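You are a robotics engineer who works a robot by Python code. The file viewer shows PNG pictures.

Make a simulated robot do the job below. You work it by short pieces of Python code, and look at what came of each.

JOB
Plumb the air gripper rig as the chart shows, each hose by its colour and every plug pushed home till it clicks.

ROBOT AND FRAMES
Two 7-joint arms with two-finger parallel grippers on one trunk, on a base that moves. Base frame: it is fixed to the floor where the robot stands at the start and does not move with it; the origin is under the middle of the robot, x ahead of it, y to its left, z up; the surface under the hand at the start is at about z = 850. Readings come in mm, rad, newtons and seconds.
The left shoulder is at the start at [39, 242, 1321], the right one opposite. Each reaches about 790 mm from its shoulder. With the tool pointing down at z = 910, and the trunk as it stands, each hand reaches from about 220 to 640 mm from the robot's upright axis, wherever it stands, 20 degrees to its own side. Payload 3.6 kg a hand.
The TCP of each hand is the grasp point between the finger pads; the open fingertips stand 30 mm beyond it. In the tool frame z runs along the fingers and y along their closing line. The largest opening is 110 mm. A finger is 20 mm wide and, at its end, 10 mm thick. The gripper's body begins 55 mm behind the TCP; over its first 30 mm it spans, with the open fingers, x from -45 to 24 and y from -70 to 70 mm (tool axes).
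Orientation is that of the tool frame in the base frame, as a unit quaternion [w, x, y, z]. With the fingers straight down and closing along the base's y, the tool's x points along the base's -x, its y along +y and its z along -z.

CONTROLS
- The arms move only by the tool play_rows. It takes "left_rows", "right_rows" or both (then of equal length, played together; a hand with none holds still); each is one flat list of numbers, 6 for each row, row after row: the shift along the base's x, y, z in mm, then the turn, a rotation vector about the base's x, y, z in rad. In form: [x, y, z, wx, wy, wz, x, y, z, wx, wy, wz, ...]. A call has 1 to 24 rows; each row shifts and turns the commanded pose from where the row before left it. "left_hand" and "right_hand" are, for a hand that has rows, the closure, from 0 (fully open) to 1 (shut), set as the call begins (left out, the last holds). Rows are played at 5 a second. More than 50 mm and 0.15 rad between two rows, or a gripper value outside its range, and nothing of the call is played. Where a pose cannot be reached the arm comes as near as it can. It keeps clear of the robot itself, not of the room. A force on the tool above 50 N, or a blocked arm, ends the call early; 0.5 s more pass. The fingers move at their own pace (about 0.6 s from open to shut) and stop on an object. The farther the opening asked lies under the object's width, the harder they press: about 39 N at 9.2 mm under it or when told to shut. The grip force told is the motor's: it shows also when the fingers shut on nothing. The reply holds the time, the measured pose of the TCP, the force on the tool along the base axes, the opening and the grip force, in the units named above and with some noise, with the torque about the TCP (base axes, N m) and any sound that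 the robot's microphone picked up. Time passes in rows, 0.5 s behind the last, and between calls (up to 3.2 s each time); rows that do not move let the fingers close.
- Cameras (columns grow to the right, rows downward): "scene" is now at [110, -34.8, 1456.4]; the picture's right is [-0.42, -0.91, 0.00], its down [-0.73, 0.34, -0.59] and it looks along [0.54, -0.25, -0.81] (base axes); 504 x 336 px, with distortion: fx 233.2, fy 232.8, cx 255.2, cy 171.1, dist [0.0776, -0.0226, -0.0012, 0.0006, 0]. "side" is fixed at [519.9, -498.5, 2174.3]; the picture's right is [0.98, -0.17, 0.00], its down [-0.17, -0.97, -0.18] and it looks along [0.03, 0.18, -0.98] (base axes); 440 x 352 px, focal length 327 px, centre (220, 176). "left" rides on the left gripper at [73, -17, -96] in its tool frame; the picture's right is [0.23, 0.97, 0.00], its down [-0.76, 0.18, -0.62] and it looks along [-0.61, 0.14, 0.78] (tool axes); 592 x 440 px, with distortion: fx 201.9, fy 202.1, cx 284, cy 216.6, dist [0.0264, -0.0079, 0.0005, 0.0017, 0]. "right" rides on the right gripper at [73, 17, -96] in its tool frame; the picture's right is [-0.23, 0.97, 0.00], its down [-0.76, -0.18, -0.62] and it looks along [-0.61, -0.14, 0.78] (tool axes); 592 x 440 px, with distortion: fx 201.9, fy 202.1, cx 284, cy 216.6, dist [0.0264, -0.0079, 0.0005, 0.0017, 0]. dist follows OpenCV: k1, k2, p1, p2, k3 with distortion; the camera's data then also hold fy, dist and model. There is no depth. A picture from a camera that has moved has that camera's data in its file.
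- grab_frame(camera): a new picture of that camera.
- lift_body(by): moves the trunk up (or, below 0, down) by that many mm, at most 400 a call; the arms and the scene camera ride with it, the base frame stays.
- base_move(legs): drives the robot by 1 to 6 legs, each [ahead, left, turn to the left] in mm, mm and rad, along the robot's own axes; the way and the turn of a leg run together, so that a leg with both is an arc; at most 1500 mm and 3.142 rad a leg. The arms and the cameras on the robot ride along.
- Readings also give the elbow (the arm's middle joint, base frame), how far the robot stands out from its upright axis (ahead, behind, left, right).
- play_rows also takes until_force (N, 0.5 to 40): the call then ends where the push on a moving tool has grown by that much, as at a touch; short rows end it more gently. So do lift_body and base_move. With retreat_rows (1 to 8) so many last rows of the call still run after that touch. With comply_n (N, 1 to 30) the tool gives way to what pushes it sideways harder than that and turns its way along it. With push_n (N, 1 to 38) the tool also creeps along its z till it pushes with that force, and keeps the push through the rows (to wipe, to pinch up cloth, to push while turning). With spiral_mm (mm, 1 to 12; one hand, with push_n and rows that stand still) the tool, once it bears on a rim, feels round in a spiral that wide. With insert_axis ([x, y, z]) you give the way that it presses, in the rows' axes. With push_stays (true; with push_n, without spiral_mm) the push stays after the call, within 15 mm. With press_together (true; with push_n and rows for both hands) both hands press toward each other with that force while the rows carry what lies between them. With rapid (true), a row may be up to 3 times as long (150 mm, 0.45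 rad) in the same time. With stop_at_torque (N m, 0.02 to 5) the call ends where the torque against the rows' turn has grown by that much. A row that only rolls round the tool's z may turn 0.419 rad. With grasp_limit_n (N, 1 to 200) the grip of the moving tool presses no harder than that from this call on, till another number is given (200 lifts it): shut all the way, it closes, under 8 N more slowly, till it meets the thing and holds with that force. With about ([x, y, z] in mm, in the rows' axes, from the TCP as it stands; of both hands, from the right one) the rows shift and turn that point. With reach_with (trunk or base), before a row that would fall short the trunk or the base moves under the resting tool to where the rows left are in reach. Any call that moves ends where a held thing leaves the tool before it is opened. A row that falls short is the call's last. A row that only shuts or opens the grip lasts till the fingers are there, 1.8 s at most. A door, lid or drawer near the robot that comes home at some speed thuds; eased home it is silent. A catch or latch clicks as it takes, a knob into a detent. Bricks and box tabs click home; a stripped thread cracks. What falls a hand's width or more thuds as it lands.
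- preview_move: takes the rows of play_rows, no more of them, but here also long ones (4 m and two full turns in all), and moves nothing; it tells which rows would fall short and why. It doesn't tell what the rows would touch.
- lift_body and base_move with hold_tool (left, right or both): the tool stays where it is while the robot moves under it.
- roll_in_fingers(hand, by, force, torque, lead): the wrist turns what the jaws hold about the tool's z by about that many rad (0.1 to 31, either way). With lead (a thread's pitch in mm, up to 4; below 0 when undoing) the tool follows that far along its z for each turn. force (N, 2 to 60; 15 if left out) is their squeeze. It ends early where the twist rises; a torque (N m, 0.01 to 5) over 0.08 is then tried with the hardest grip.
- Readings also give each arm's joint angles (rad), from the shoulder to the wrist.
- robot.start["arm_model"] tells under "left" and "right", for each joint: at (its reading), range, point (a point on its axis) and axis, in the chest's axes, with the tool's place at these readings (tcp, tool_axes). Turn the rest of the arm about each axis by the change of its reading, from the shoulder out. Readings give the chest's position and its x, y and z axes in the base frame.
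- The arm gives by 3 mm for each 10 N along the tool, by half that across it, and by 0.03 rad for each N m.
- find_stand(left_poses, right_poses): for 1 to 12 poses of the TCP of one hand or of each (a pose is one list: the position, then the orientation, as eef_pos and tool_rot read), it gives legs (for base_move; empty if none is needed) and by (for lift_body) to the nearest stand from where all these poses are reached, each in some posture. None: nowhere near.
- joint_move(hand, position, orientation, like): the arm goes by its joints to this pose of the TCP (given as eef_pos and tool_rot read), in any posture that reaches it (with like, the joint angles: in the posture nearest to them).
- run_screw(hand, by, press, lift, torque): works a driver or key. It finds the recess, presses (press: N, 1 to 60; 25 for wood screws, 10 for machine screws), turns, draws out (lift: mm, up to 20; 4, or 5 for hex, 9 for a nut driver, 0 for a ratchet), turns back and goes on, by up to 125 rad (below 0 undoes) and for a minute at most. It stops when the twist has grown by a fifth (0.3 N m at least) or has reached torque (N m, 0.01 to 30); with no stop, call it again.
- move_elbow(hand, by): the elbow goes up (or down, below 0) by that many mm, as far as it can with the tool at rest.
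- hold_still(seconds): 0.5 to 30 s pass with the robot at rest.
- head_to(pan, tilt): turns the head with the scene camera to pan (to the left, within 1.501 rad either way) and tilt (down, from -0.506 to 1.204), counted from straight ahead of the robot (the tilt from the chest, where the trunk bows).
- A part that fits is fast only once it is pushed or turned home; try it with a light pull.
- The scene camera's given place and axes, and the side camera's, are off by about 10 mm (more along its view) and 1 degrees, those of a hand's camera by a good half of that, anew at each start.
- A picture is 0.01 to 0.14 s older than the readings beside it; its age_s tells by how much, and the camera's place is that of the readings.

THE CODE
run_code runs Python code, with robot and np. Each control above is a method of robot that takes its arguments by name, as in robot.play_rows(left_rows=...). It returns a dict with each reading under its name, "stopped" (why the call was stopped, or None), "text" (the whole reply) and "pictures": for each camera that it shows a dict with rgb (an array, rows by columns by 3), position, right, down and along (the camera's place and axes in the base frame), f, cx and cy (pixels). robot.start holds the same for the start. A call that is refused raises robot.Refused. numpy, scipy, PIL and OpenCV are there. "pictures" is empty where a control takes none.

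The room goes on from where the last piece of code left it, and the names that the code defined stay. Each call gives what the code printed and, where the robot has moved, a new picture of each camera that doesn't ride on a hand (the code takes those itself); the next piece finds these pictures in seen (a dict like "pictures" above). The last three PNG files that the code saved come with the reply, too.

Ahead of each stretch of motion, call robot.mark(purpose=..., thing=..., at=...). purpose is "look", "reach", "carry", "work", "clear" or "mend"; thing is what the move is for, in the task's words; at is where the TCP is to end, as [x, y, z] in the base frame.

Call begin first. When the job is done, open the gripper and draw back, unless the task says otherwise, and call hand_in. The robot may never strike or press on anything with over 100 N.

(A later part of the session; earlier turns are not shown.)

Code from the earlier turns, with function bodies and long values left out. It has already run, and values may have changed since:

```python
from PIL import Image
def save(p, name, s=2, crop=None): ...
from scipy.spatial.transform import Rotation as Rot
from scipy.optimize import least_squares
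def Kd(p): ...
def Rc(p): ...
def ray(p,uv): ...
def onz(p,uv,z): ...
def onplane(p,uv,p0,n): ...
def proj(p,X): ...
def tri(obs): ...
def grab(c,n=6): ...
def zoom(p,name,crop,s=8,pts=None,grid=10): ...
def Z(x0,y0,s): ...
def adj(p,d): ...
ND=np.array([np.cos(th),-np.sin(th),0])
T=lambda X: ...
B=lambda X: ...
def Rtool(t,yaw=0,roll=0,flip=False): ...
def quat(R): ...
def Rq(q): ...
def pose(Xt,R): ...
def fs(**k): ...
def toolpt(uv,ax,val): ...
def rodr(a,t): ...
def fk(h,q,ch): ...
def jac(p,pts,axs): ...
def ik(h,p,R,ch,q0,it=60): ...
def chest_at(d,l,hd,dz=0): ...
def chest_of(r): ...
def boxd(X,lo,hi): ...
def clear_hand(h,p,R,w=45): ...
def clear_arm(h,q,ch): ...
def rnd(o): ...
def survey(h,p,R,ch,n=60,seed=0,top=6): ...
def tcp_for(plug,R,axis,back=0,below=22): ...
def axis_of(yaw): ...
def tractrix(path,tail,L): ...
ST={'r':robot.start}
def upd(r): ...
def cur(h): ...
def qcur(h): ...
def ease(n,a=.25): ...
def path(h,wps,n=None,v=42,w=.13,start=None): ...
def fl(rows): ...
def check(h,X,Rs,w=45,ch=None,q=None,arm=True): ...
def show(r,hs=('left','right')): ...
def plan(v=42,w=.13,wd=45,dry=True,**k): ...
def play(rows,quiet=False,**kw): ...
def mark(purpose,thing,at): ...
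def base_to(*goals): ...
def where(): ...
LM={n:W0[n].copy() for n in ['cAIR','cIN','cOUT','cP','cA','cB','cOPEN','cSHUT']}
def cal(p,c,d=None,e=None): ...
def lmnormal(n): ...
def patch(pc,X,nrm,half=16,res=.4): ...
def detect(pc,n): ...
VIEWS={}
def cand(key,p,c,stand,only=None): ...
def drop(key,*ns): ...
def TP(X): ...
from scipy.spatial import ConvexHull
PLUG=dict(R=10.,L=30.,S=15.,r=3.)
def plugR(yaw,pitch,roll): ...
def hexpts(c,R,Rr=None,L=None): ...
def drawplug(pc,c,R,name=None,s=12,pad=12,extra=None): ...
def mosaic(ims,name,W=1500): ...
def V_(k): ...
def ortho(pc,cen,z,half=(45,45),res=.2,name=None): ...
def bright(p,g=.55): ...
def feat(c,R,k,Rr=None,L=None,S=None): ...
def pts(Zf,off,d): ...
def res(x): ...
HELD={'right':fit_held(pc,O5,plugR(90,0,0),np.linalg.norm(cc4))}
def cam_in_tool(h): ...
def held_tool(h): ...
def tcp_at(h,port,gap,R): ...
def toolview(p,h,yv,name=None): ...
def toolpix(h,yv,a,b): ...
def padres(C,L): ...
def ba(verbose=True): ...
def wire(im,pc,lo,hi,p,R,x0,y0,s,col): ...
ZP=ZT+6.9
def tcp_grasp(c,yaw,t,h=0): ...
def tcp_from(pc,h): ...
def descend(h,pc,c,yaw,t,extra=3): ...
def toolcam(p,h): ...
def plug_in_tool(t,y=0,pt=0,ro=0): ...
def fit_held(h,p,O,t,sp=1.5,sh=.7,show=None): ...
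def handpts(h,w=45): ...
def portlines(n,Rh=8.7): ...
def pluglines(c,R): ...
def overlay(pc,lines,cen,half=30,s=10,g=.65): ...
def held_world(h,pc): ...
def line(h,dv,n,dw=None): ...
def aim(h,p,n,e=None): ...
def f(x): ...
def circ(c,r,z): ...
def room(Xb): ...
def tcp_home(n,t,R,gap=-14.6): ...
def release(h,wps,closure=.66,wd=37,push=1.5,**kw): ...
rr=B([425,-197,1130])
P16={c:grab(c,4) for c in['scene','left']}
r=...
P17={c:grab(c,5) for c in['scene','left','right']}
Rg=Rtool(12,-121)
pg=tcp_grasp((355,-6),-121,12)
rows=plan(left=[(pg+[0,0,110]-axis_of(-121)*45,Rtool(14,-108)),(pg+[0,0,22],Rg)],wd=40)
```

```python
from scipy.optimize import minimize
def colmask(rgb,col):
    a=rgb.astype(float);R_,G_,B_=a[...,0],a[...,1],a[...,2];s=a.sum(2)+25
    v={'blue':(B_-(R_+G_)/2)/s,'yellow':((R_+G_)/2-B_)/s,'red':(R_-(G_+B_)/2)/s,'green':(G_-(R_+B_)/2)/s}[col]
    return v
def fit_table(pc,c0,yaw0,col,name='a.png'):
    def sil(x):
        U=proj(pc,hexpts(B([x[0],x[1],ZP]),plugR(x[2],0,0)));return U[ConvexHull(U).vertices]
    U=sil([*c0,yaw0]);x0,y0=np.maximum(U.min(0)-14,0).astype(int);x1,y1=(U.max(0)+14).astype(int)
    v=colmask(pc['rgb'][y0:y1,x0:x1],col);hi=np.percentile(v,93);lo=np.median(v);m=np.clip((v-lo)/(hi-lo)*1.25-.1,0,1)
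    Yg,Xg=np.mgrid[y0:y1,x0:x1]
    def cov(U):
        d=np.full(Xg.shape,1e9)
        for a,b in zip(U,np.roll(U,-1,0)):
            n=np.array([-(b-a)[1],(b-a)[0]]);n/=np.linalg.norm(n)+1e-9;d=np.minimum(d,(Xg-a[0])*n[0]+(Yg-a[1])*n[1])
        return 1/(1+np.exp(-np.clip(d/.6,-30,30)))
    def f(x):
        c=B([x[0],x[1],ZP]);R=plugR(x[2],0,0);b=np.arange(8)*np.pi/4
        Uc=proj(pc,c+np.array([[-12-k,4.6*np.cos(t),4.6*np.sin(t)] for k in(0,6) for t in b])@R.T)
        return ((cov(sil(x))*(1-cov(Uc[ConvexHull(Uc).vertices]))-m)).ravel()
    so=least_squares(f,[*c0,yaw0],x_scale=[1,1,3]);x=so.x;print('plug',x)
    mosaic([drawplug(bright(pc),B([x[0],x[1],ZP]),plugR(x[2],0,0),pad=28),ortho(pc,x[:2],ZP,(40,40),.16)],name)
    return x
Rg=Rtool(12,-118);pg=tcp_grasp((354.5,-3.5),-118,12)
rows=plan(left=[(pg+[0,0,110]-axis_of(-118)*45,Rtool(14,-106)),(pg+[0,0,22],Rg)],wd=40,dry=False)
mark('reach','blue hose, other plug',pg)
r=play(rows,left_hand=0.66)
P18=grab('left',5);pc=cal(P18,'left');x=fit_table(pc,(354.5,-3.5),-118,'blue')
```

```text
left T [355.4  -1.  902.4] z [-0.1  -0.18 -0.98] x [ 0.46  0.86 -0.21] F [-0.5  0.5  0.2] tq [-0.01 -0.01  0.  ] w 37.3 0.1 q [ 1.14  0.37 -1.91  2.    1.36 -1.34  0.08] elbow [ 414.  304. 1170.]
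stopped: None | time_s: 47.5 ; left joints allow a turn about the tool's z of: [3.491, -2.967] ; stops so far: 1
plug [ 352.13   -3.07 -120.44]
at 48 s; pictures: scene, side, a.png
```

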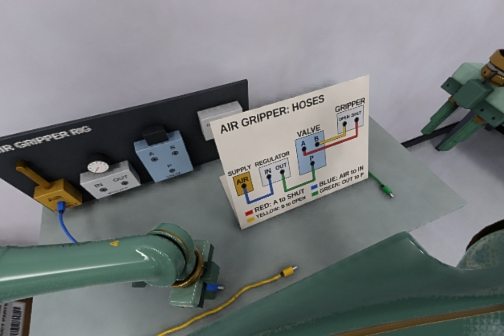

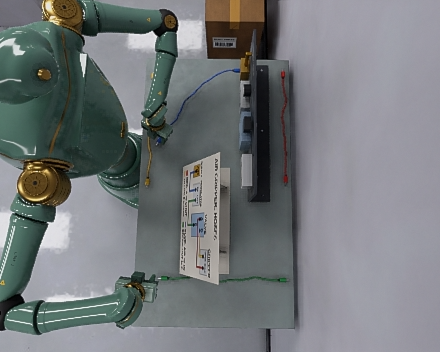

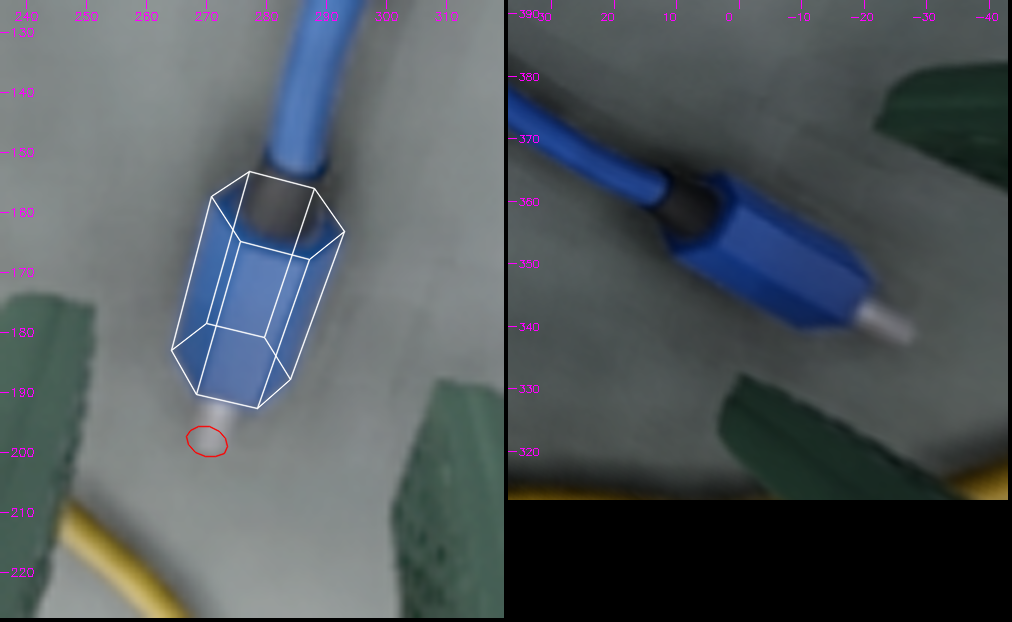

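```python
r=descend('left',pc,x[:2],x[2],12,extra=4)
r=play({'left':np.zeros((1,6))},left_hand=1.0,grasp_limit_n=25)
P19=grab('left',6)
def nominal_held(h,t,back=0):
    a=np.radians(t);fw=10*np.cos(a)+30*np.sin(a)+1.5+back-PLUG['L']/2;dep=10*np.sin(a)+30*np.cos(a)-6.9
    return Rtool(t,0).T@B([fw,0,-dep]),plug_in_tool(t)
c,R=nominal_held('left',12)
mosaic([drawplug(bright(toolcam(P19,'left')),c,R,pad=10),zoom(bright(P19),None,(255,165,300,225),11,grid=5)],'a.png')
```

```text
shift [ -0.47   2.68 -22.96] turn [ 0.04 -0.32 -2.12]
left T [356.9   2.7 881.6] z [-0.1  -0.17 -0.98] x [ 0.49  0.85 -0.2 ] F [-0.6  0.7  0.5] tq [ 0.03  0.04 -0.03] w 37.3 0.0 q [ 1.1   0.37 -1.93  1.95  1.32 -1.31  0.01] elbow [ 407.  308. 1164.]
stopped: stopped in row 8 (left hand): the force on the tool changed by as much as was asked; the commanded pose now lies on the row's line, as far along as the tool got | time_s: 49.6 ; left joints allow a turn about the tool's z of: [3.316, -3.142] ; stops so far: 1 ; stopped in row 8 (left hand): the force on the tool changed by as much as was asked; the commanded pose now lies on the row's line, as far along as the tool got
left T [356.5   2.5 881.6] z [-0.1  -0.18 -0.98] x [ 0.49  0.85 -0.21] F [-0.6  0.2  1.1] tq [-0.01  0.02 -0.01] w 14.9 23.2 q [ 1.1   0.37 -1.93  1.95  1.32 -1.3   0.01] elbow [ 407.  308. 1164.]
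stopped: None | time_s: 51.0 ; left joints allow a turn about the tool's z of: [3.316, -3.142] ; stops so far: 1
at 51 s; pictures: scene, side, a.png
```

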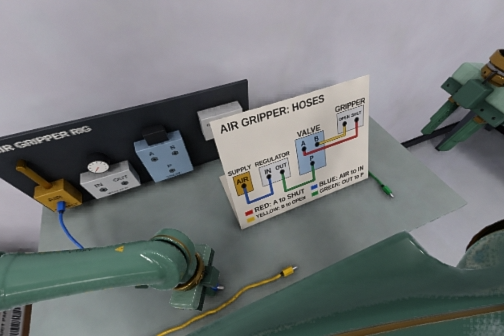

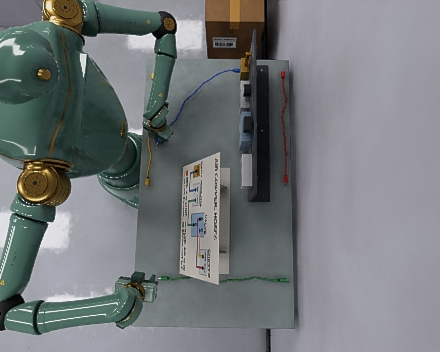

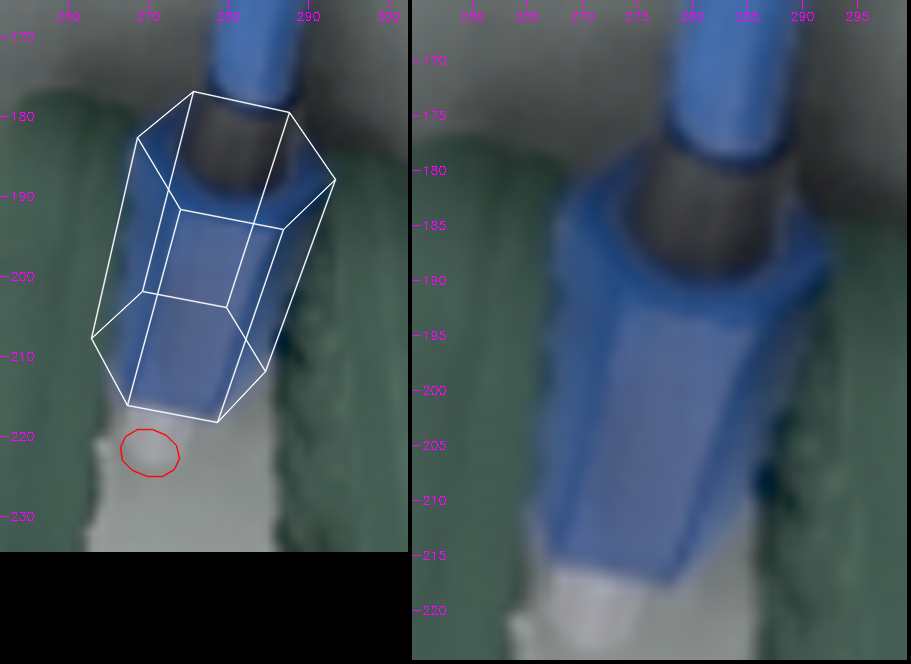

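```python
def set_held(h,c,R):
    tt,Rn=cam_in_tool(h);HELD[h]=(Rn.T@(c-tt),Rn.T@R)
set_held('left',*nominal_held('left',12))
Ri=Rtool(12,0,20);pi=tcp_at('left','IN',7,Ri);p,R=cur('left')
wps=[(p+B([4,3,22]),R),(B([420,15,945]),Rtool(12,-85,3)),(B([520,105,955]),Rtool(12,-32,12)),(pi-ND*45+[0,0,2],Ri),(pi,Ri)]
rows=plan(left=wps,wd=16,v=36,w=.125)
pv=robot.preview_move(left_rows=fl(rows['left'][:24]))['text']
if 'every row' in pv and len(rows['left'])<=26:
    mark('carry','blue hose to IN',pi)
    r=play(rows)
    P20=grab('left',6);pr,c,Rp,tip=aim('left',P20,'IN')
    mosaic([overlay(pr,[(portlines('IN'),(255,0,0)),(pluglines(c,Rp),(255,255,255))],tip,34,9),overlay(pr,[],tip,34,9)],'a.png');save(P20,'b.png',2)
```

```text
left rows 24 hand {'table': 2, 'panel': 42, 'blocks': 24} arm {'panel': 62, 'blocks': 79, 'self': 77} ikfail 0 q [ 1.19  0.73 -1.55  1.39  1.72 -1.01  0.93]
every row is in reach
left T [643.5 189.4 942. ] z [ 0.21 -0.33 -0.92] x [-0.98 -0.06 -0.2 ] F [ 0.3 -0.6 -1.3] tq [0.01 0.01 0.01] w 14.9 23.4 q [ 1.17  0.73 -1.53  1.4   1.71 -1.03  0.94] elbow [ 380.  407. 1214.]
stopped: None | time_s: 56.1 ; left joints allow a turn about the tool's z of: [3.84, -2.094] ; stops so far: 1
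port - tip [ 8.77 -0.12 -0.72] axis [57.3  -0.32  0.01]
at 56 s; pictures: scene, side, a.png, b.png
```

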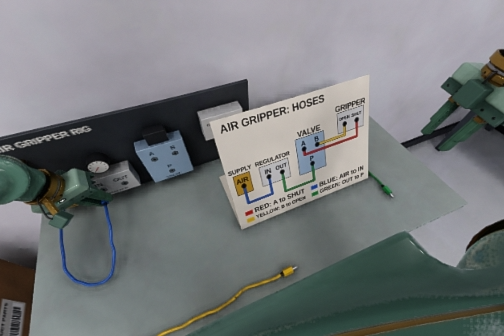

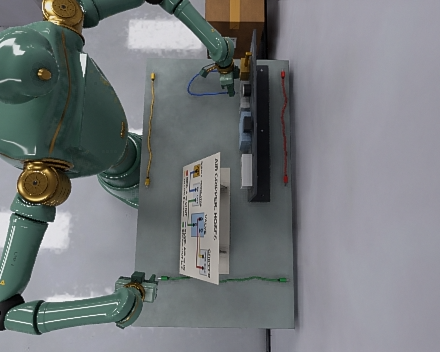

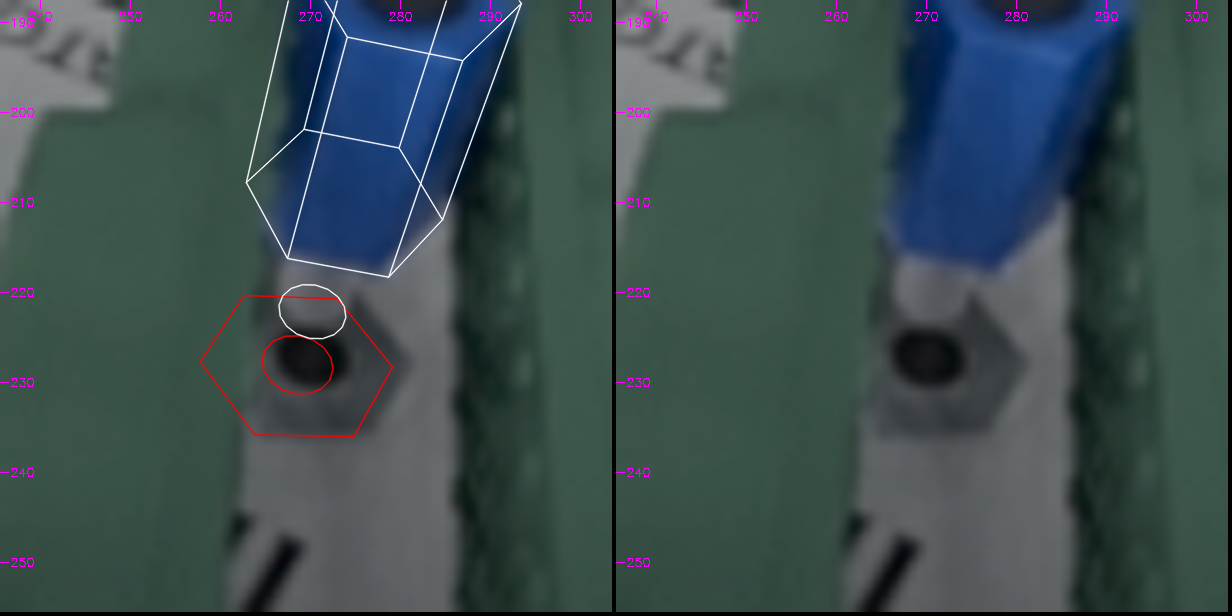

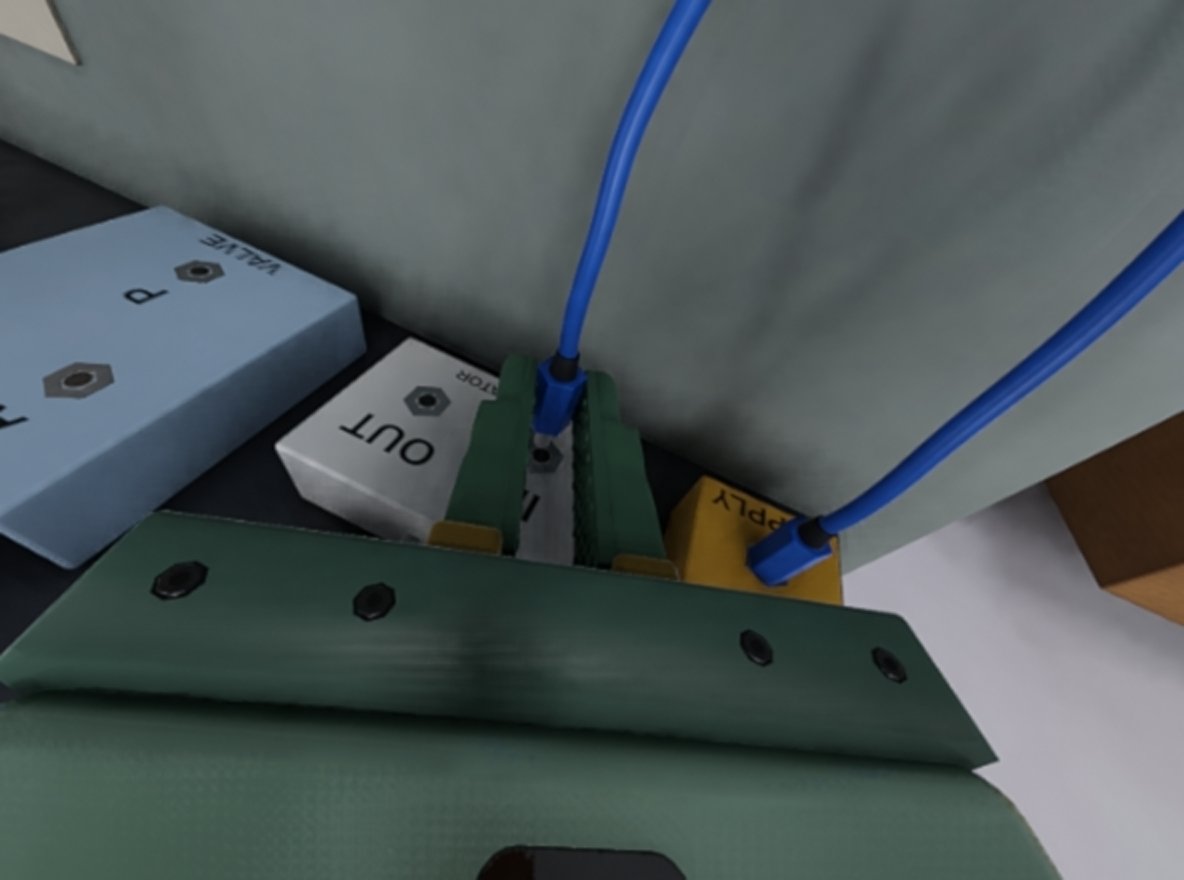

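```python
def resect(key,extra={}):
    V=VIEWS[key];V['obs'].update(extra);nn=list(V['obs'])
    def f(e):
        pc=cal(V['p'],V['c'],e=e*[1,1,1,.003,.003,.003]);return np.r_[((np.atleast_2d(proj(pc,np.array([LM[n] for n in nn])))-np.array([V['obs'][n] for n in nn]))/.35).ravel(),e/([1.]*3+[.8]*3)]
    so=least_squares(f,np.zeros(6));V['e']=so.x*[1,1,1,.003,.003,.003];print('e',T(V['e'][:3]),np.degrees(V['e'][3:]),'res px',np.abs(so.fun[:-6]).max()*.35);return V['e']
im=cand('20left',P20,'left',2,only=['OUT','P','A'])
e=resect('20left',{'IN':np.array([270.2,227.6])});pr,c,Rp,tip=aim('left',P20,'IN',e)
mosaic([overlay(pr,[(portlines('IN',9),(255,0,0)),(pluglines(c,Rp),(255,255,255))],c,38,8),overlay(pr,[(portlines('OUT',9),(255,0,0))],LM['OUT'],20,8),im[:,:400]],'a.png')
```

```text
e [ 0.84 -1.04  0.33] [ 0.05 -0.05 -0.04] res px 0.23254057136486495
port - tip [ 7.87  0.89 -1.11] axis [57.3  -0.36  0.05]
at 56 s; pictures: a.png
```

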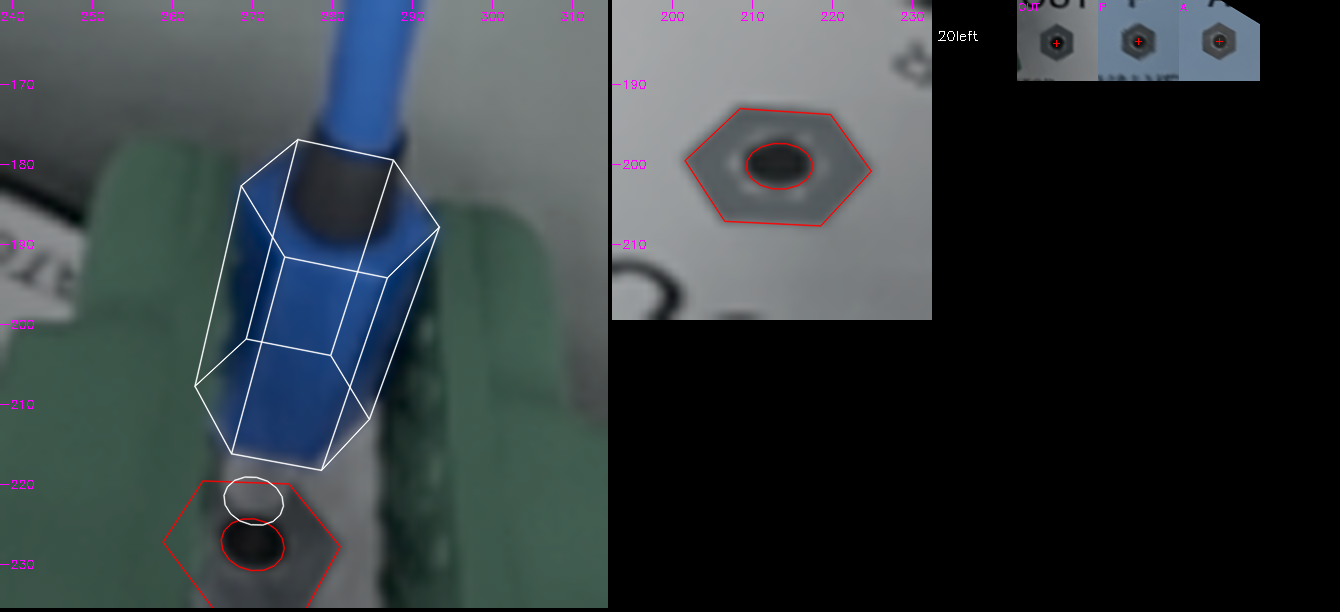

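```python
def meanF(r,h):
    v=r.get(h+'_mean force');return T(v) if v is not None else None
def insert(h,n,off,col,stage2=True):
    gap=off[0];mark('work',col+' plug into '+n,cur(h)[0]+ND*(gap+14.6));pA=cur(h)[0]
    k=int(np.ceil((gap+6)/2.6));rows=np.zeros((k,6));rows[:,:3]=ND*(gap+6)/k;rows[0,:3]+=B([0,off[1],off[2]])
    r=play({h:rows},until_force=5);print('went',T(cur(h)[0]-pA))
    if r['stopped'] or not stage2: return False
    return press(h,pA)
def press(h,pA,dist=16.2):
    rows=np.zeros((9,6));rows[:,:3]=ND*dist/9
    r=play({h:rows},until_force=24);print('went',T(cur(h)[0]-pA))
    if 'snap' not in r['text'] and 'click' not in r['text']: return False
    F=-T(ST['r'][h+'_ft_force'])[0];pH=cur(h)[0];back=(F+5)/2.25
    rows=np.zeros((7,6));rows[:4,:3]=-ND*back*np.array([[.3],[.33],[.23],[.14]])
    r=play({h:rows});print('pull',meanF(r,h),'moved',T(cur(h)[0]-pH));return True
ok=insert('left','IN',(7.9,1.0,-.6),'blue')
P21=grab('left',5);cand('21left',P21,'left',2,only=['OUT','P','A']);e=resect('21left');pr,c,Rp,tip=aim('left',P21,'IN',e)
mosaic([overlay(pr,[(portlines('IN',9),(255,0,0)),(pluglines(c,Rp),(255,255,255))],c,34,9),overlay(pr,[],c,34,9)],'a.png')
```

```text
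left T [652.7 191.1 942.3] z [ 0.21 -0.33 -0.92] x [-0.98 -0.07 -0.2 ] F [0.3 0.6 0.3] tq [-0.01 -0.05  0.05] w 14.9 22.6 q [ 1.18  0.71 -1.52  1.35  1.73 -1.04  0.9 ] elbow [ 384.  402. 1213.]
stopped: stopped in row 6 (left hand): the force on the tool changed by as much as was asked; the commanded pose now lies on the row's line, as far along as the tool got | time_s: 58.0 ; left joints allow a turn about the tool's z of: [3.84, -2.094] ; stops so far: 1 ; stopped in row 6 (left hand): the force on the tool changed by as much as was asked; the commanded pose now lies on the row's line, as far along as the tool got
went [9.16 1.65 0.3 ]
e [0.06 0.13 0.39] [ 0.02 -0.02  0.01] res px 0.17086279541126714
port - tip [-1.72 -0.42 -1.31] axis [57.3  -0.32  0.12]
at 58 s; pictures: scene, side, a.png
```

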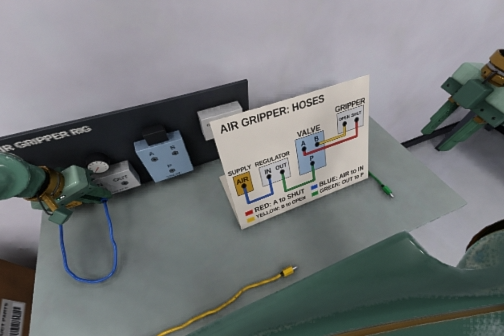

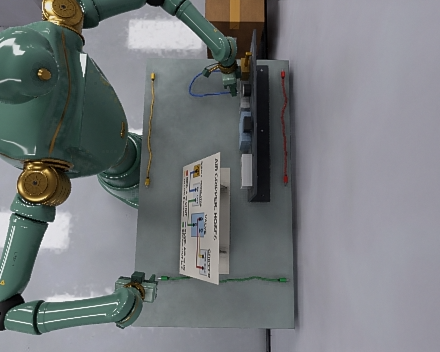

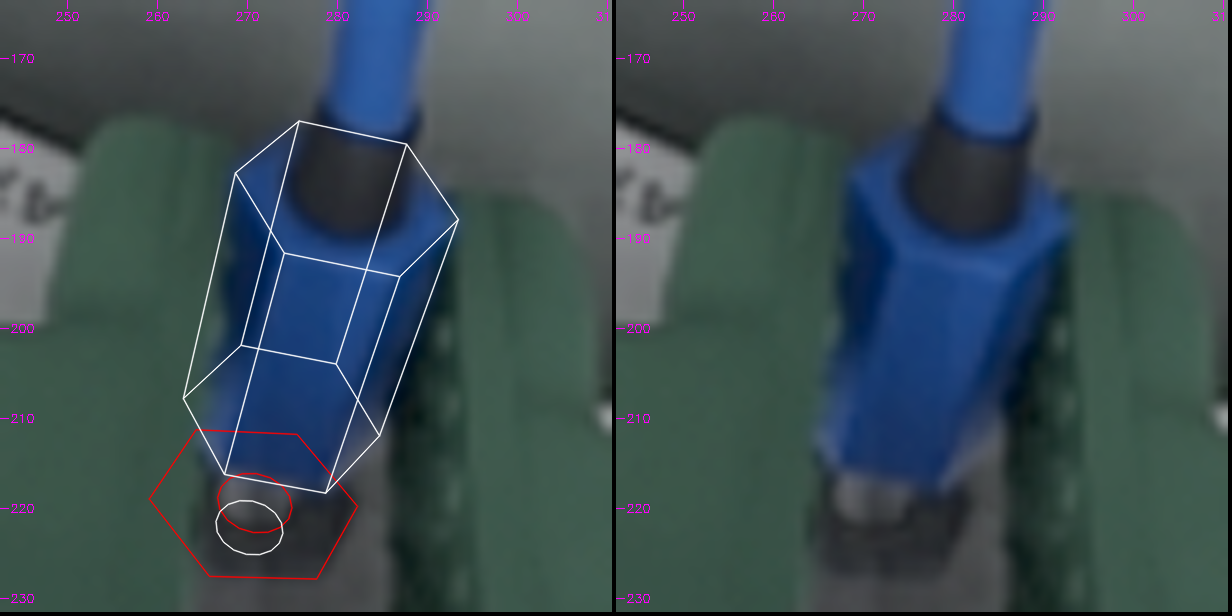

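```python
pA=cur('left')[0]
r=play({'left':np.zeros((2,6))},push_n=20,spiral_mm=2,insert_axis=[float(v) for v in ND]);print('went',T(cur('left')[0]-pA))
P22=grab('left',5);cand('22left',P22,'left',2,only=['OUT','P','A']);e=resect('22left');pr,c,Rp,tip=aim('left',P22,'IN',e)
mosaic([overlay(pr,[(portlines('IN',9),(255,0,0)),(pluglines(c,Rp),(255,255,255))],c,34,9),overlay(pr,[],c,34,9)],'a.png')
```

```text
left T [668.1 192.8 943.7] z [ 0.05 -0.36 -0.93] x [-1.   -0.01 -0.05] F [-4.2  0.5  1.3] tq [-0.03  0.    0.05] w 14.9 22.7 q [ 1.2   0.58 -1.47  1.07  2.   -1.26  0.72] elbow [ 405.  370. 1212.]
stopped: stopped in row 2 (left hand): it sank and bears again, or is held from two sides; the commanded pose is now the measured one | time_s: 62.7 ; left joints allow a turn about the tool's z of: [3.665, -2.618] ; the left tool went since the first touch: [14.0, -1.6, 1.6] ; heard: snap ; stops so far: 1 ; stopped in row 2 (left hand): it sank and bears again, or is held from two sides; the commanded pose is now the measured one
went [15.37  1.68  1.4 ]
e [ 0.58 -0.71  0.16] [ 0.04 -0.03 -0.01] res px 0.21080276760355332
port - tip [-13.49   0.4    0.99] axis [56.61 -3.89 -7.98]
at 63 s; pictures: scene, side, a.png
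```

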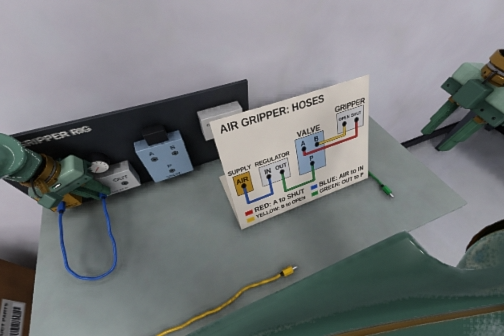

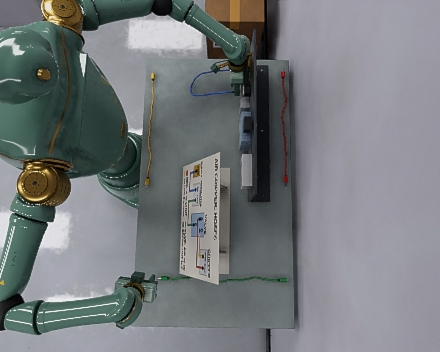

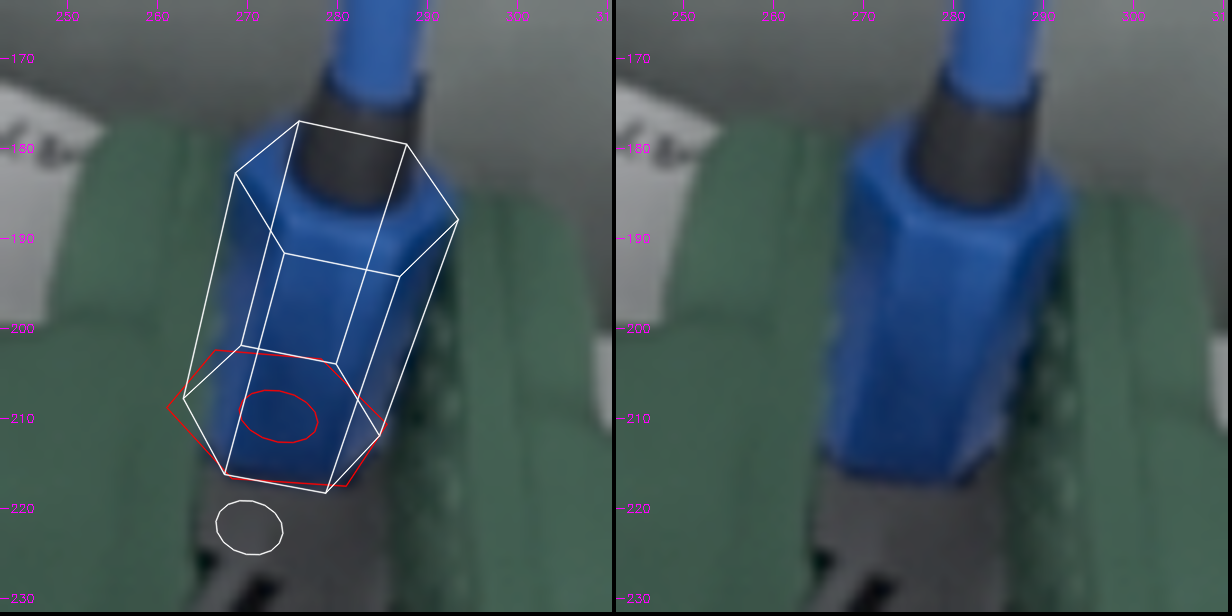

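```python
print(rnd(clear_hand('left',*cur('left'),15)),rnd(clear_arm('left',qcur('left'),chest_of(ST['r']))))
pH=cur('left')[0];rows=np.zeros((5,6));rows[:2,:3]=-ND*1.7
r=play({'left':rows});print('pull',meanF(r,'left'),'moved',T(cur('left')[0]-pH))
P23=grab('left',5)
mosaic([zoom(bright(q,.65),None,(240,165,310,235),9) for q in(P22,P23)],'a.png')
```

```text
{'table': 62, 'panel': 6, 'blocks': 3} {'panel': 8, 'blocks': 53}
left T [667.8 192.7 943.5] z [ 0.06 -0.36 -0.93] x [-1.   -0.01 -0.06] F [ 3.1 -1.1 -0.2] tq [ 0.04 -0.13  0.06] w 14.9 22.8 q [ 1.2   0.59 -1.47  1.09  1.99 -1.25  0.73] elbow [ 404.  372. 1210.]
stopped: None | time_s: 63.8 ; left joints allow a turn about the tool's z of: [3.665, -2.618] ; stops so far: 1
pull [ 4.27 -0.12  0.03] moved [-0.29 -0.06 -0.2 ]
at 64 s; pictures: scene, side, a.png
```

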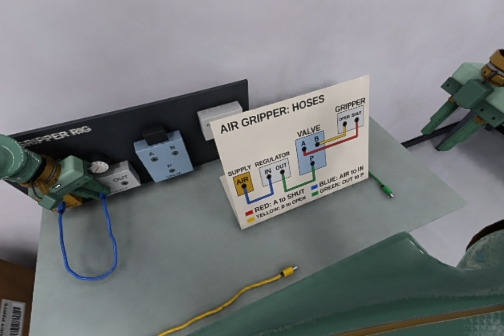

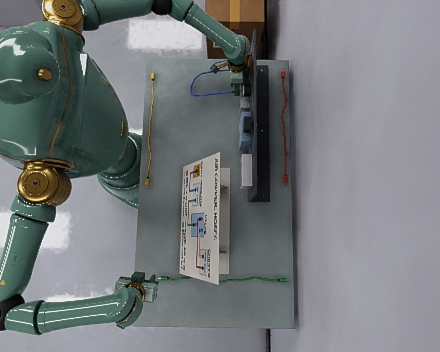

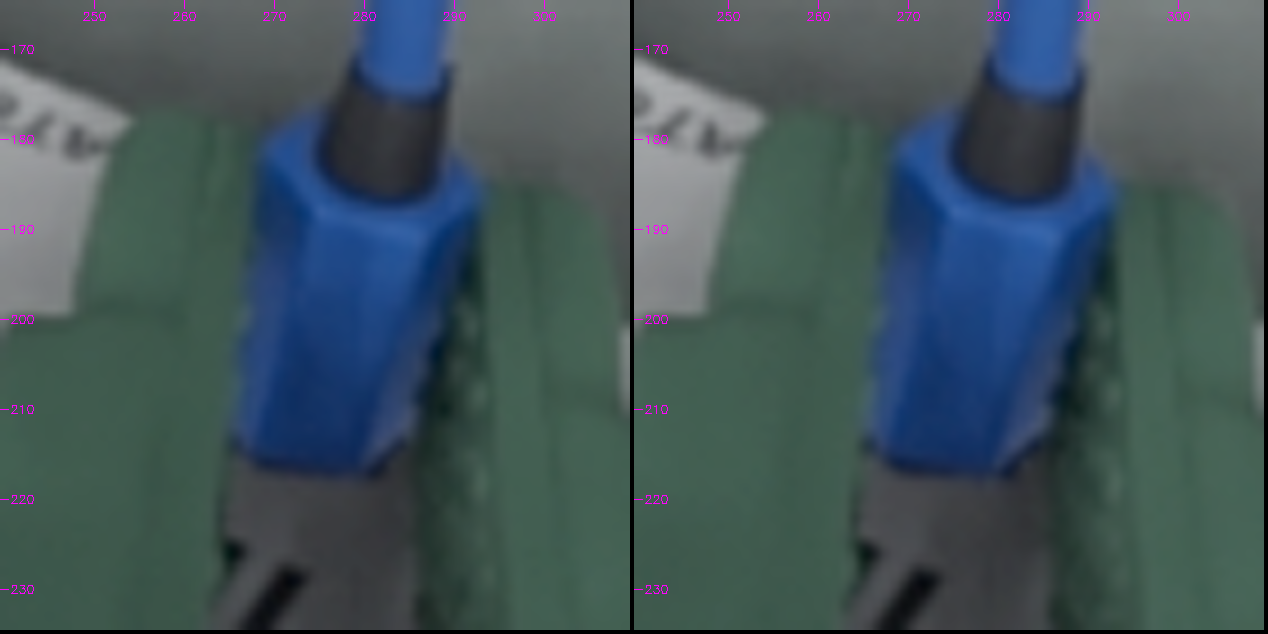

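```python
def release(h,wps,wd=37,push=1.5,tilt=0,**kw):
    p,R=cur(h);up=-R[:,2];up=up-ND*(up@ND);up/=np.linalg.norm(up)
    R1=Rot.from_rotvec(R[:,1]*np.radians(tilt)*.4).as_matrix()@R;R2=Rot.from_rotvec(R[:,1]*np.radians(tilt)).as_matrix()@R
    rows=plan(**{h:[(p+up*22-ND*7,R1),(p+up*55-ND*45,R2)]+wps},wd=wd,**kw)[h]
    pre=np.zeros((2,6));pre[0,:3]=ND*push
    return {h:np.vstack([pre,rows])}
lp=B([480,300,1090])
rows=release('left',[(lp,Rtool(20,-50))],tilt=-8,v=40)
mark('clear','blue hose',lp)
r=play(rows,left_hand=0.66)
P24={c:grab(c,5) for c in['scene','left']}
zoom(bright(P24['left'],.8),'a.png',(100,100,500,330),3,grid=50)
Rg=Rtool(12,180);pg=tcp_grasp((397,-552),180,12)
def pitchR(t,yaw,roll=0): return Rtool(t,yaw,roll)
Ri=Rtool(12,0,-25);pi=tcp_home('OUT',12,Ri,gap=7)
GW=[(pg+[0,0,22],Rg),(pg+[0,0,0],Rg),(B([395,-560,960]),Rg),(B([385,-590,1150]),Rtool(25,165)),(B([385,-590,1340]),Rtool(40,120)),(B([400,-350,1350]),Rtool(40,95)),(B([410,-60,1340]),Rtool(40,80)),(B([470,30,1200]),Rtool(30,55,-5)),(B([560,110,1020]),Rtool(15,20,-20)),(pi-ND*40,Ri),(pi,Ri),(pi+ND*22,Ri)]
for hd,d,l in[(22,115,-23),(25,105,0)]:
    ch=chest_at(d,l,hd,2);q,ok=ik('right',*cur('right'),ch,qcur('right'));rw,X,Rs=path('right',GW)
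    qs=[]
    for p,R in zip(X,Rs):
        q,ok=ik('right',p,R,ch,q);qs.append(np.r_[q,ok,min(clear_arm('right',q,ch).values()),min(clear_hand('right',p,R,30).values())])
    print(np.array(qs)[::4])
```

```text
left rows 12 hand {'table': 58, 'panel': 7, 'blocks': 4} arm {'panel': 11, 'blocks': 53} ikfail 0 q [ 1.32  1.46 -1.45  2.23  1.84 -1.3   0.25]
every row is in reach
left T [ 480.1  298.  1087.8] z [ 0.21 -0.26 -0.94] x [-0.6   0.72 -0.34] F [-0.4 -0.1 -0.7] tq [-0.03  0.03  0.  ] w 37.8 0.0 q [ 1.28  1.46 -1.41  2.22  1.84 -1.31  0.25] elbow [ 211.  528. 1306.]
stopped: None | time_s: 67.0 ; left joints allow a turn about the tool's z of: [3.142, -2.618] ; stops so far: 1
[[  0.52   2.54  -1.58   2.09   2.81  -0.83  -1.93   1.   148.78 171.03]
 [  0.52   2.53  -1.58   2.08   2.8   -0.85  -1.95   1.   149.64 169.79]
 [  0.54   2.5   -1.56   2.04   2.77  -0.9   -2.01   1.   153.51 165.22]
 [  0.57   2.42  -1.56   1.99   2.68  -0.95  -2.15   1.   163.36 152.72]
 [  0.63   2.27  -1.59   1.92   2.5   -0.96  -2.37   1.   180.28 127.48]
 [  0.68   2.05  -1.7    1.82   2.23  -0.87  -2.64   1.   130.19  90.23]
 [  0.71   1.75  -1.89   1.64   2.01  -0.65  -2.93   1.    72.11   6.76]
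 [  0.71   2.11  -1.65   1.82   2.23  -1.07  -2.89   1.   141.28  85.63]
 [  0.53   2.32  -1.38   1.68   2.76  -1.63  -2.77   1.   175.01 171.92]
 [  0.79   2.39  -1.05   1.38   2.83  -2.34  -2.11   0.   166.02 265.43]
 [  0.93   2.43  -1.02   1.35   2.83  -2.34  -1.75   0.   160.98 289.34]
 [  1.47   2.54  -1.11   2.3    2.83  -1.82  -0.85   0.   148.84 282.5 ]
 [  2.03   1.78  -1.19   2.48   2.83  -1.72   0.22   0.   190.98 278.31]
 [  2.05   1.23  -1.13   2.48   2.59  -1.54   0.82   0.    91.82 272.53]
 [  2.     0.87  -1.54   2.48   1.95  -1.39   1.4    0.    67.67 212.21]
 [  1.68   0.64  -1.75   2.21   1.51  -1.31   1.77   1.   137.81 145.93]
 [  1.43   0.51  -1.77   1.79   1.4   -1.11   1.83   1.    78.4   98.39]
 [  1.26   0.44  -1.75   1.55   1.21  -0.97   2.     1.    30.61  56.38]
 [  1.27   0.41  -1.73   1.36   1.33  -0.9    1.81   1.    18.01  15.36]
 [  1.27   0.39  -1.72   1.28   1.4   -0.88   1.7    1.    15.61   4.5 ]]
[[  0.69   2.54  -1.67   1.97   2.74  -0.98  -1.84   1.   148.71 171.03]
 [  0.7    2.53  -1.67   1.96   2.73  -1.    -1.86   1.   149.71 169.79]
 [  0.72   2.5   -1.66   1.93   2.71  -1.05  -1.93   1.   153.54 165.22]
 [  0.77   2.43  -1.66   1.87   2.63  -1.11  -2.09   1.   162.79 152.72]
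 [  0.86   2.3   -1.72   1.8    2.46  -1.12  -2.33   1.   177.99 127.48]
 [  0.99   2.1   -1.91   1.71   2.23  -1.03  -2.66   1.   130.19  90.23]
 [  1.43   1.89  -2.43   1.53   1.97  -0.86  -2.97   1.    72.19   6.76]
 [  1.17   2.18  -1.88   1.7    2.16  -1.37  -2.83   1.   141.28  85.63]
 [  0.85   2.29  -1.48   1.55   2.69  -1.89  -2.63   1.   178.93 171.92]
 [  0.9    2.39  -1.22   1.32   2.83  -2.34  -2.15   0.   166.34 265.43]
 [  0.78   2.51  -1.15   1.03   2.83  -2.22  -2.07   0.   150.47 289.34]
 [  1.12   2.54  -1.14   2.11   2.83  -1.54  -1.19   0.   147.81 282.5 ]
 [  1.38   1.86  -0.41   2.41   2.83  -1.81   0.11   0.   181.99 278.31]
 [  1.89   1.39  -0.92   2.48   2.71  -1.65   0.79   0.   121.94 272.53]
 [  1.74   1.    -1.23   2.48   2.09  -1.63   1.37   0.    90.07 212.21]
 [  1.44   0.81  -1.49   2.29   1.54  -1.51   1.73   1.   124.34 145.93]
 [  1.22   0.66  -1.5    1.88   1.38  -1.29   1.78   1.    66.24  98.39]
 [  1.06   0.59  -1.48   1.64   1.17  -1.11   1.92   1.    27.28  56.38]
 [  1.09   0.55  -1.46   1.46   1.27  -1.04   1.76   1.    11.3   15.36]
 [  1.11   0.53  -1.45   1.37   1.32  -1.02   1.67   1.     6.36   4.5 ]]
at 67 s; pictures: scene, side, a.png
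```

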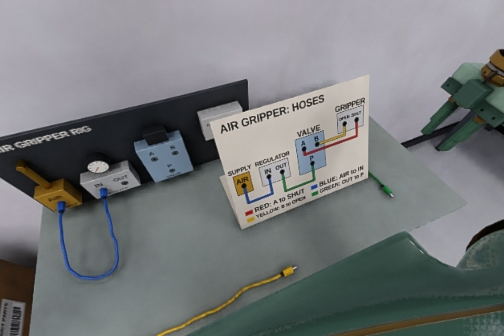

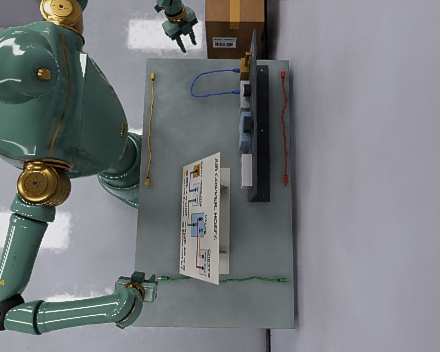

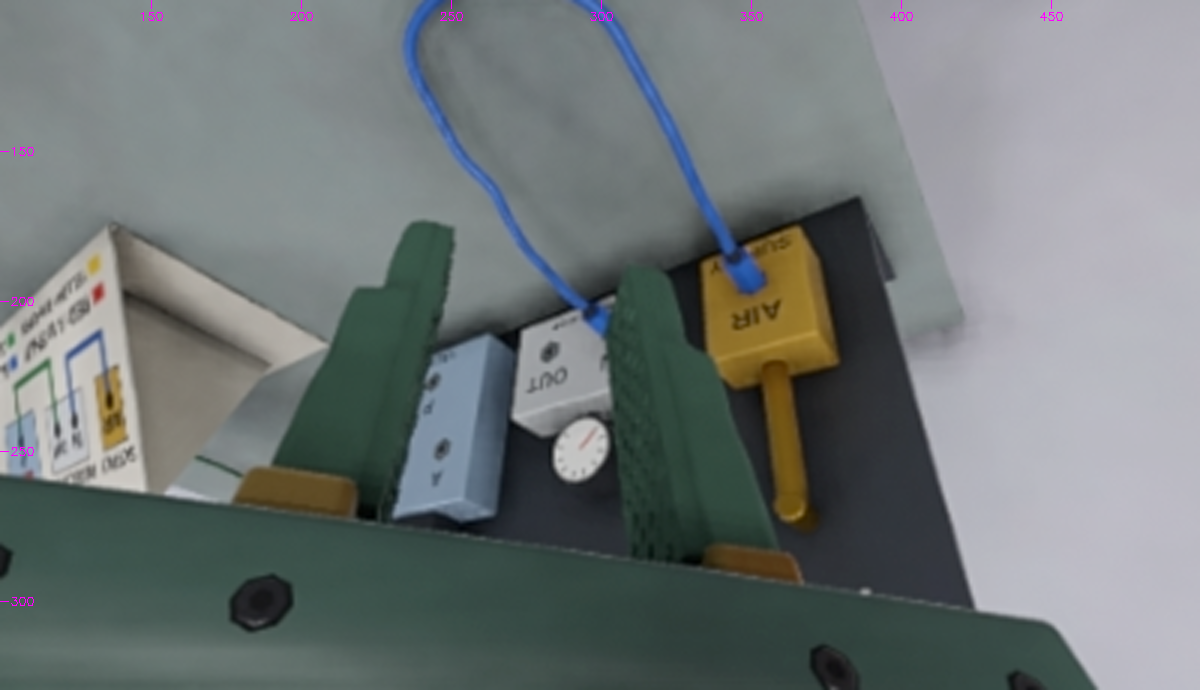

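```python
def sim(h,wps,ch=None,q=None,start=None,every=3,wd=30):
    ch=ch or chest_of(ST['r']);q=qcur(h) if q is None else q;rw,X,Rs=path(h,wps,start=start);qs=[]
    for p,R in zip(X,Rs):
        q,ok=ik(h,p,R,ch,q);qs.append(np.r_[T(p),q,ok,min(clear_arm(h,q,ch).values()),min(clear_hand(h,p,R,wd).values())])
    qs=np.array(qs);print(qs[list(range(0,len(qs)-1,every))+[len(qs)-1]]);print('fails',int((qs[:,10]==0).sum()),'min arm',qs[:,11].min(),'min hand',qs[:,12].min());return q
Rg=Rtool(12,180);pg=tcp_grasp((397,-552),180,12)
q=sim('right',[(pg+B([-15,-12,120]),Rtool(12,165)),(pg+[0,0,22],Rg),(pg,Rg)])
GW=[(pg+[0,0,25],Rg),(B([350,-590,1040]),Rtool(12,170)),(B([220,-630,1150]),Rtool(12,150))]
q=sim('right',GW,q=q,start=(pg,Rg))
GW2=[(B([310,-500,1060]),Rtool(12,115)),(B([385,-320,950]),Rtool(12,92)),(B([400,-120,950]),Rtool(12,82)),(B([470,-20,970]),Rtool(12,40,-10))]
q=sim('right',GW2,q=q,start=GW[-1])
```

```text
[[ 377.39 -521.07 1129.5     1.57    1.89   -1.55    2.01    2.33   -1.79   -0.78    1.    208.23  171.03]
 [ 379.33 -530.62 1128.15    1.58    1.86   -1.56    1.96    2.36   -1.84   -0.91    1.    209.09  168.59]
 [ 383.39 -550.06 1110.58    1.6     1.8    -1.63    1.85    2.36   -1.89   -1.31    1.    210.99  157.69]
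 [ 385.88 -560.49 1073.32    1.6     1.73   -1.75    1.78    2.27   -1.83   -1.74    1.    197.61  140.77]
 [ 387.28 -563.89 1020.5     1.56    1.65   -1.88    1.74    2.11   -1.66   -2.18    1.    159.16  118.33]
 [ 400.98 -553.34  924.21    1.42    1.43   -2.05    1.59    1.93   -1.28   -2.57    1.     93.05   34.51]
 [ 402.63 -552.    880.02    1.32    1.32   -2.09    1.48    1.91   -1.12   -2.69    1.     69.02    0.53]]
fails 0 min arm 69.02368715937196 min hand 0.5302964577579132
[[ 402.63 -552.    880.02    1.32    1.32   -2.09    1.48    1.91   -1.12   -2.69    1.     69.02    0.53]
 [ 395.6  -558.46  949.16    1.48    1.5    -2.04    1.65    1.95   -1.38   -2.55    1.    110.83   50.37]
 [ 339.1  -594.49 1055.32    1.63    1.83   -1.83    1.81    2.14   -1.85   -2.35    1.    209.99  168.37]
 [ 248.75 -623.08 1134.03    1.57    2.13   -1.55    1.88    2.39   -2.17   -2.16    1.    193.74  255.44]
 [ 220.   -630.   1150.      1.54    2.21   -1.5     1.88    2.44   -2.21   -2.15    1.    186.82  274.88]]
fails 0 min arm 69.02368715937196 min hand 0.5302964577579132
[[ 220.   -630.   1150.      1.54    2.21   -1.5     1.88    2.44   -2.21   -2.15    1.    186.82  274.88]
 [ 232.83 -614.78 1138.8     1.54    2.19   -1.53    1.92    2.42   -2.14   -2.06    1.    188.45  261.63]
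 [ 276.8  -554.99 1096.79    1.54    2.1    -1.66    2.06    2.29   -1.88   -1.7     1.    195.64  217.3 ]
 [ 328.54 -465.71 1033.96    1.53    1.9    -1.87    2.21    2.01   -1.48   -1.22    1.    207.57  154.47]
 [ 373.12 -364.61  960.53    1.46    1.49   -2.09    2.22    1.59   -1.09   -0.66    1.    164.01   81.04]
 [ 391.35 -242.15  950.      1.4     1.08   -2.08    2.29    1.33   -1.1     0.09    1.    142.48   68.28]
 [ 399.87 -120.38  950.      1.35    0.65   -1.99    2.21    1.31   -1.24    0.64    1.     93.46   60.96]
 [ 429.69  -54.06  956.42    1.33    0.46   -1.89    2.04    1.4    -1.26    1.02    1.    117.74   62.07]
 [ 460.12  -23.52  966.8     1.34    0.38   -1.83    1.92    1.47   -1.26    1.24    1.    107.58   57.75]
 [ 470.    -20.    970.      1.34    0.37   -1.82    1.88    1.49   -1.26    1.29    1.    103.07   54.18]]
fails 0 min arm 93.46299838412008 min hand 54.18263077444719
at 67 s; pictures: none, as the robot has not moved
```

```python
rows=plan(right=[(pg+B([-12,-12,120]),Rtool(12,165)),(pg+[0,0,22],Rg)],wd=38)
if 'every row' in robot.preview_move(right_rows=fl(rows['right'][:24]))['text']:
    mark('reach','green hose plug',pg)
    r=play(rows,right_hand=0.66)
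    P25=grab('right',6);pc=cal(P25,'right');x=fit_table(pc,(397,-552),180,'green');save(P25,'b.png',2)
```

```text
right rows 17 hand {'table': 23, 'chart': 20} arm {} ikfail 0 q [ 1.36  1.38 -2.06  1.54  1.91 -1.2  -2.65]
every row is in reach
right T [ 403.6 -552.5  903.4] z [-0.21 -0.   -0.98] x [ 0.98  0.   -0.21] F [-0.7  0.5  0.5] tq [-0.02 -0.02 -0.01] w 37.7 0.1 q [ 1.28  1.37 -1.98  1.54  1.89 -1.21 -2.64] elbow [ 229. -563. 1284.]
stopped: None | time_s: 70.8 ; right joints allow a turn about the tool's z of: [5.585, -0.349] ; stops so far: 1
plug [ 397.07 -551.46  179.69]
at 71 s; pictures: scene, side, a.png, b.png
```

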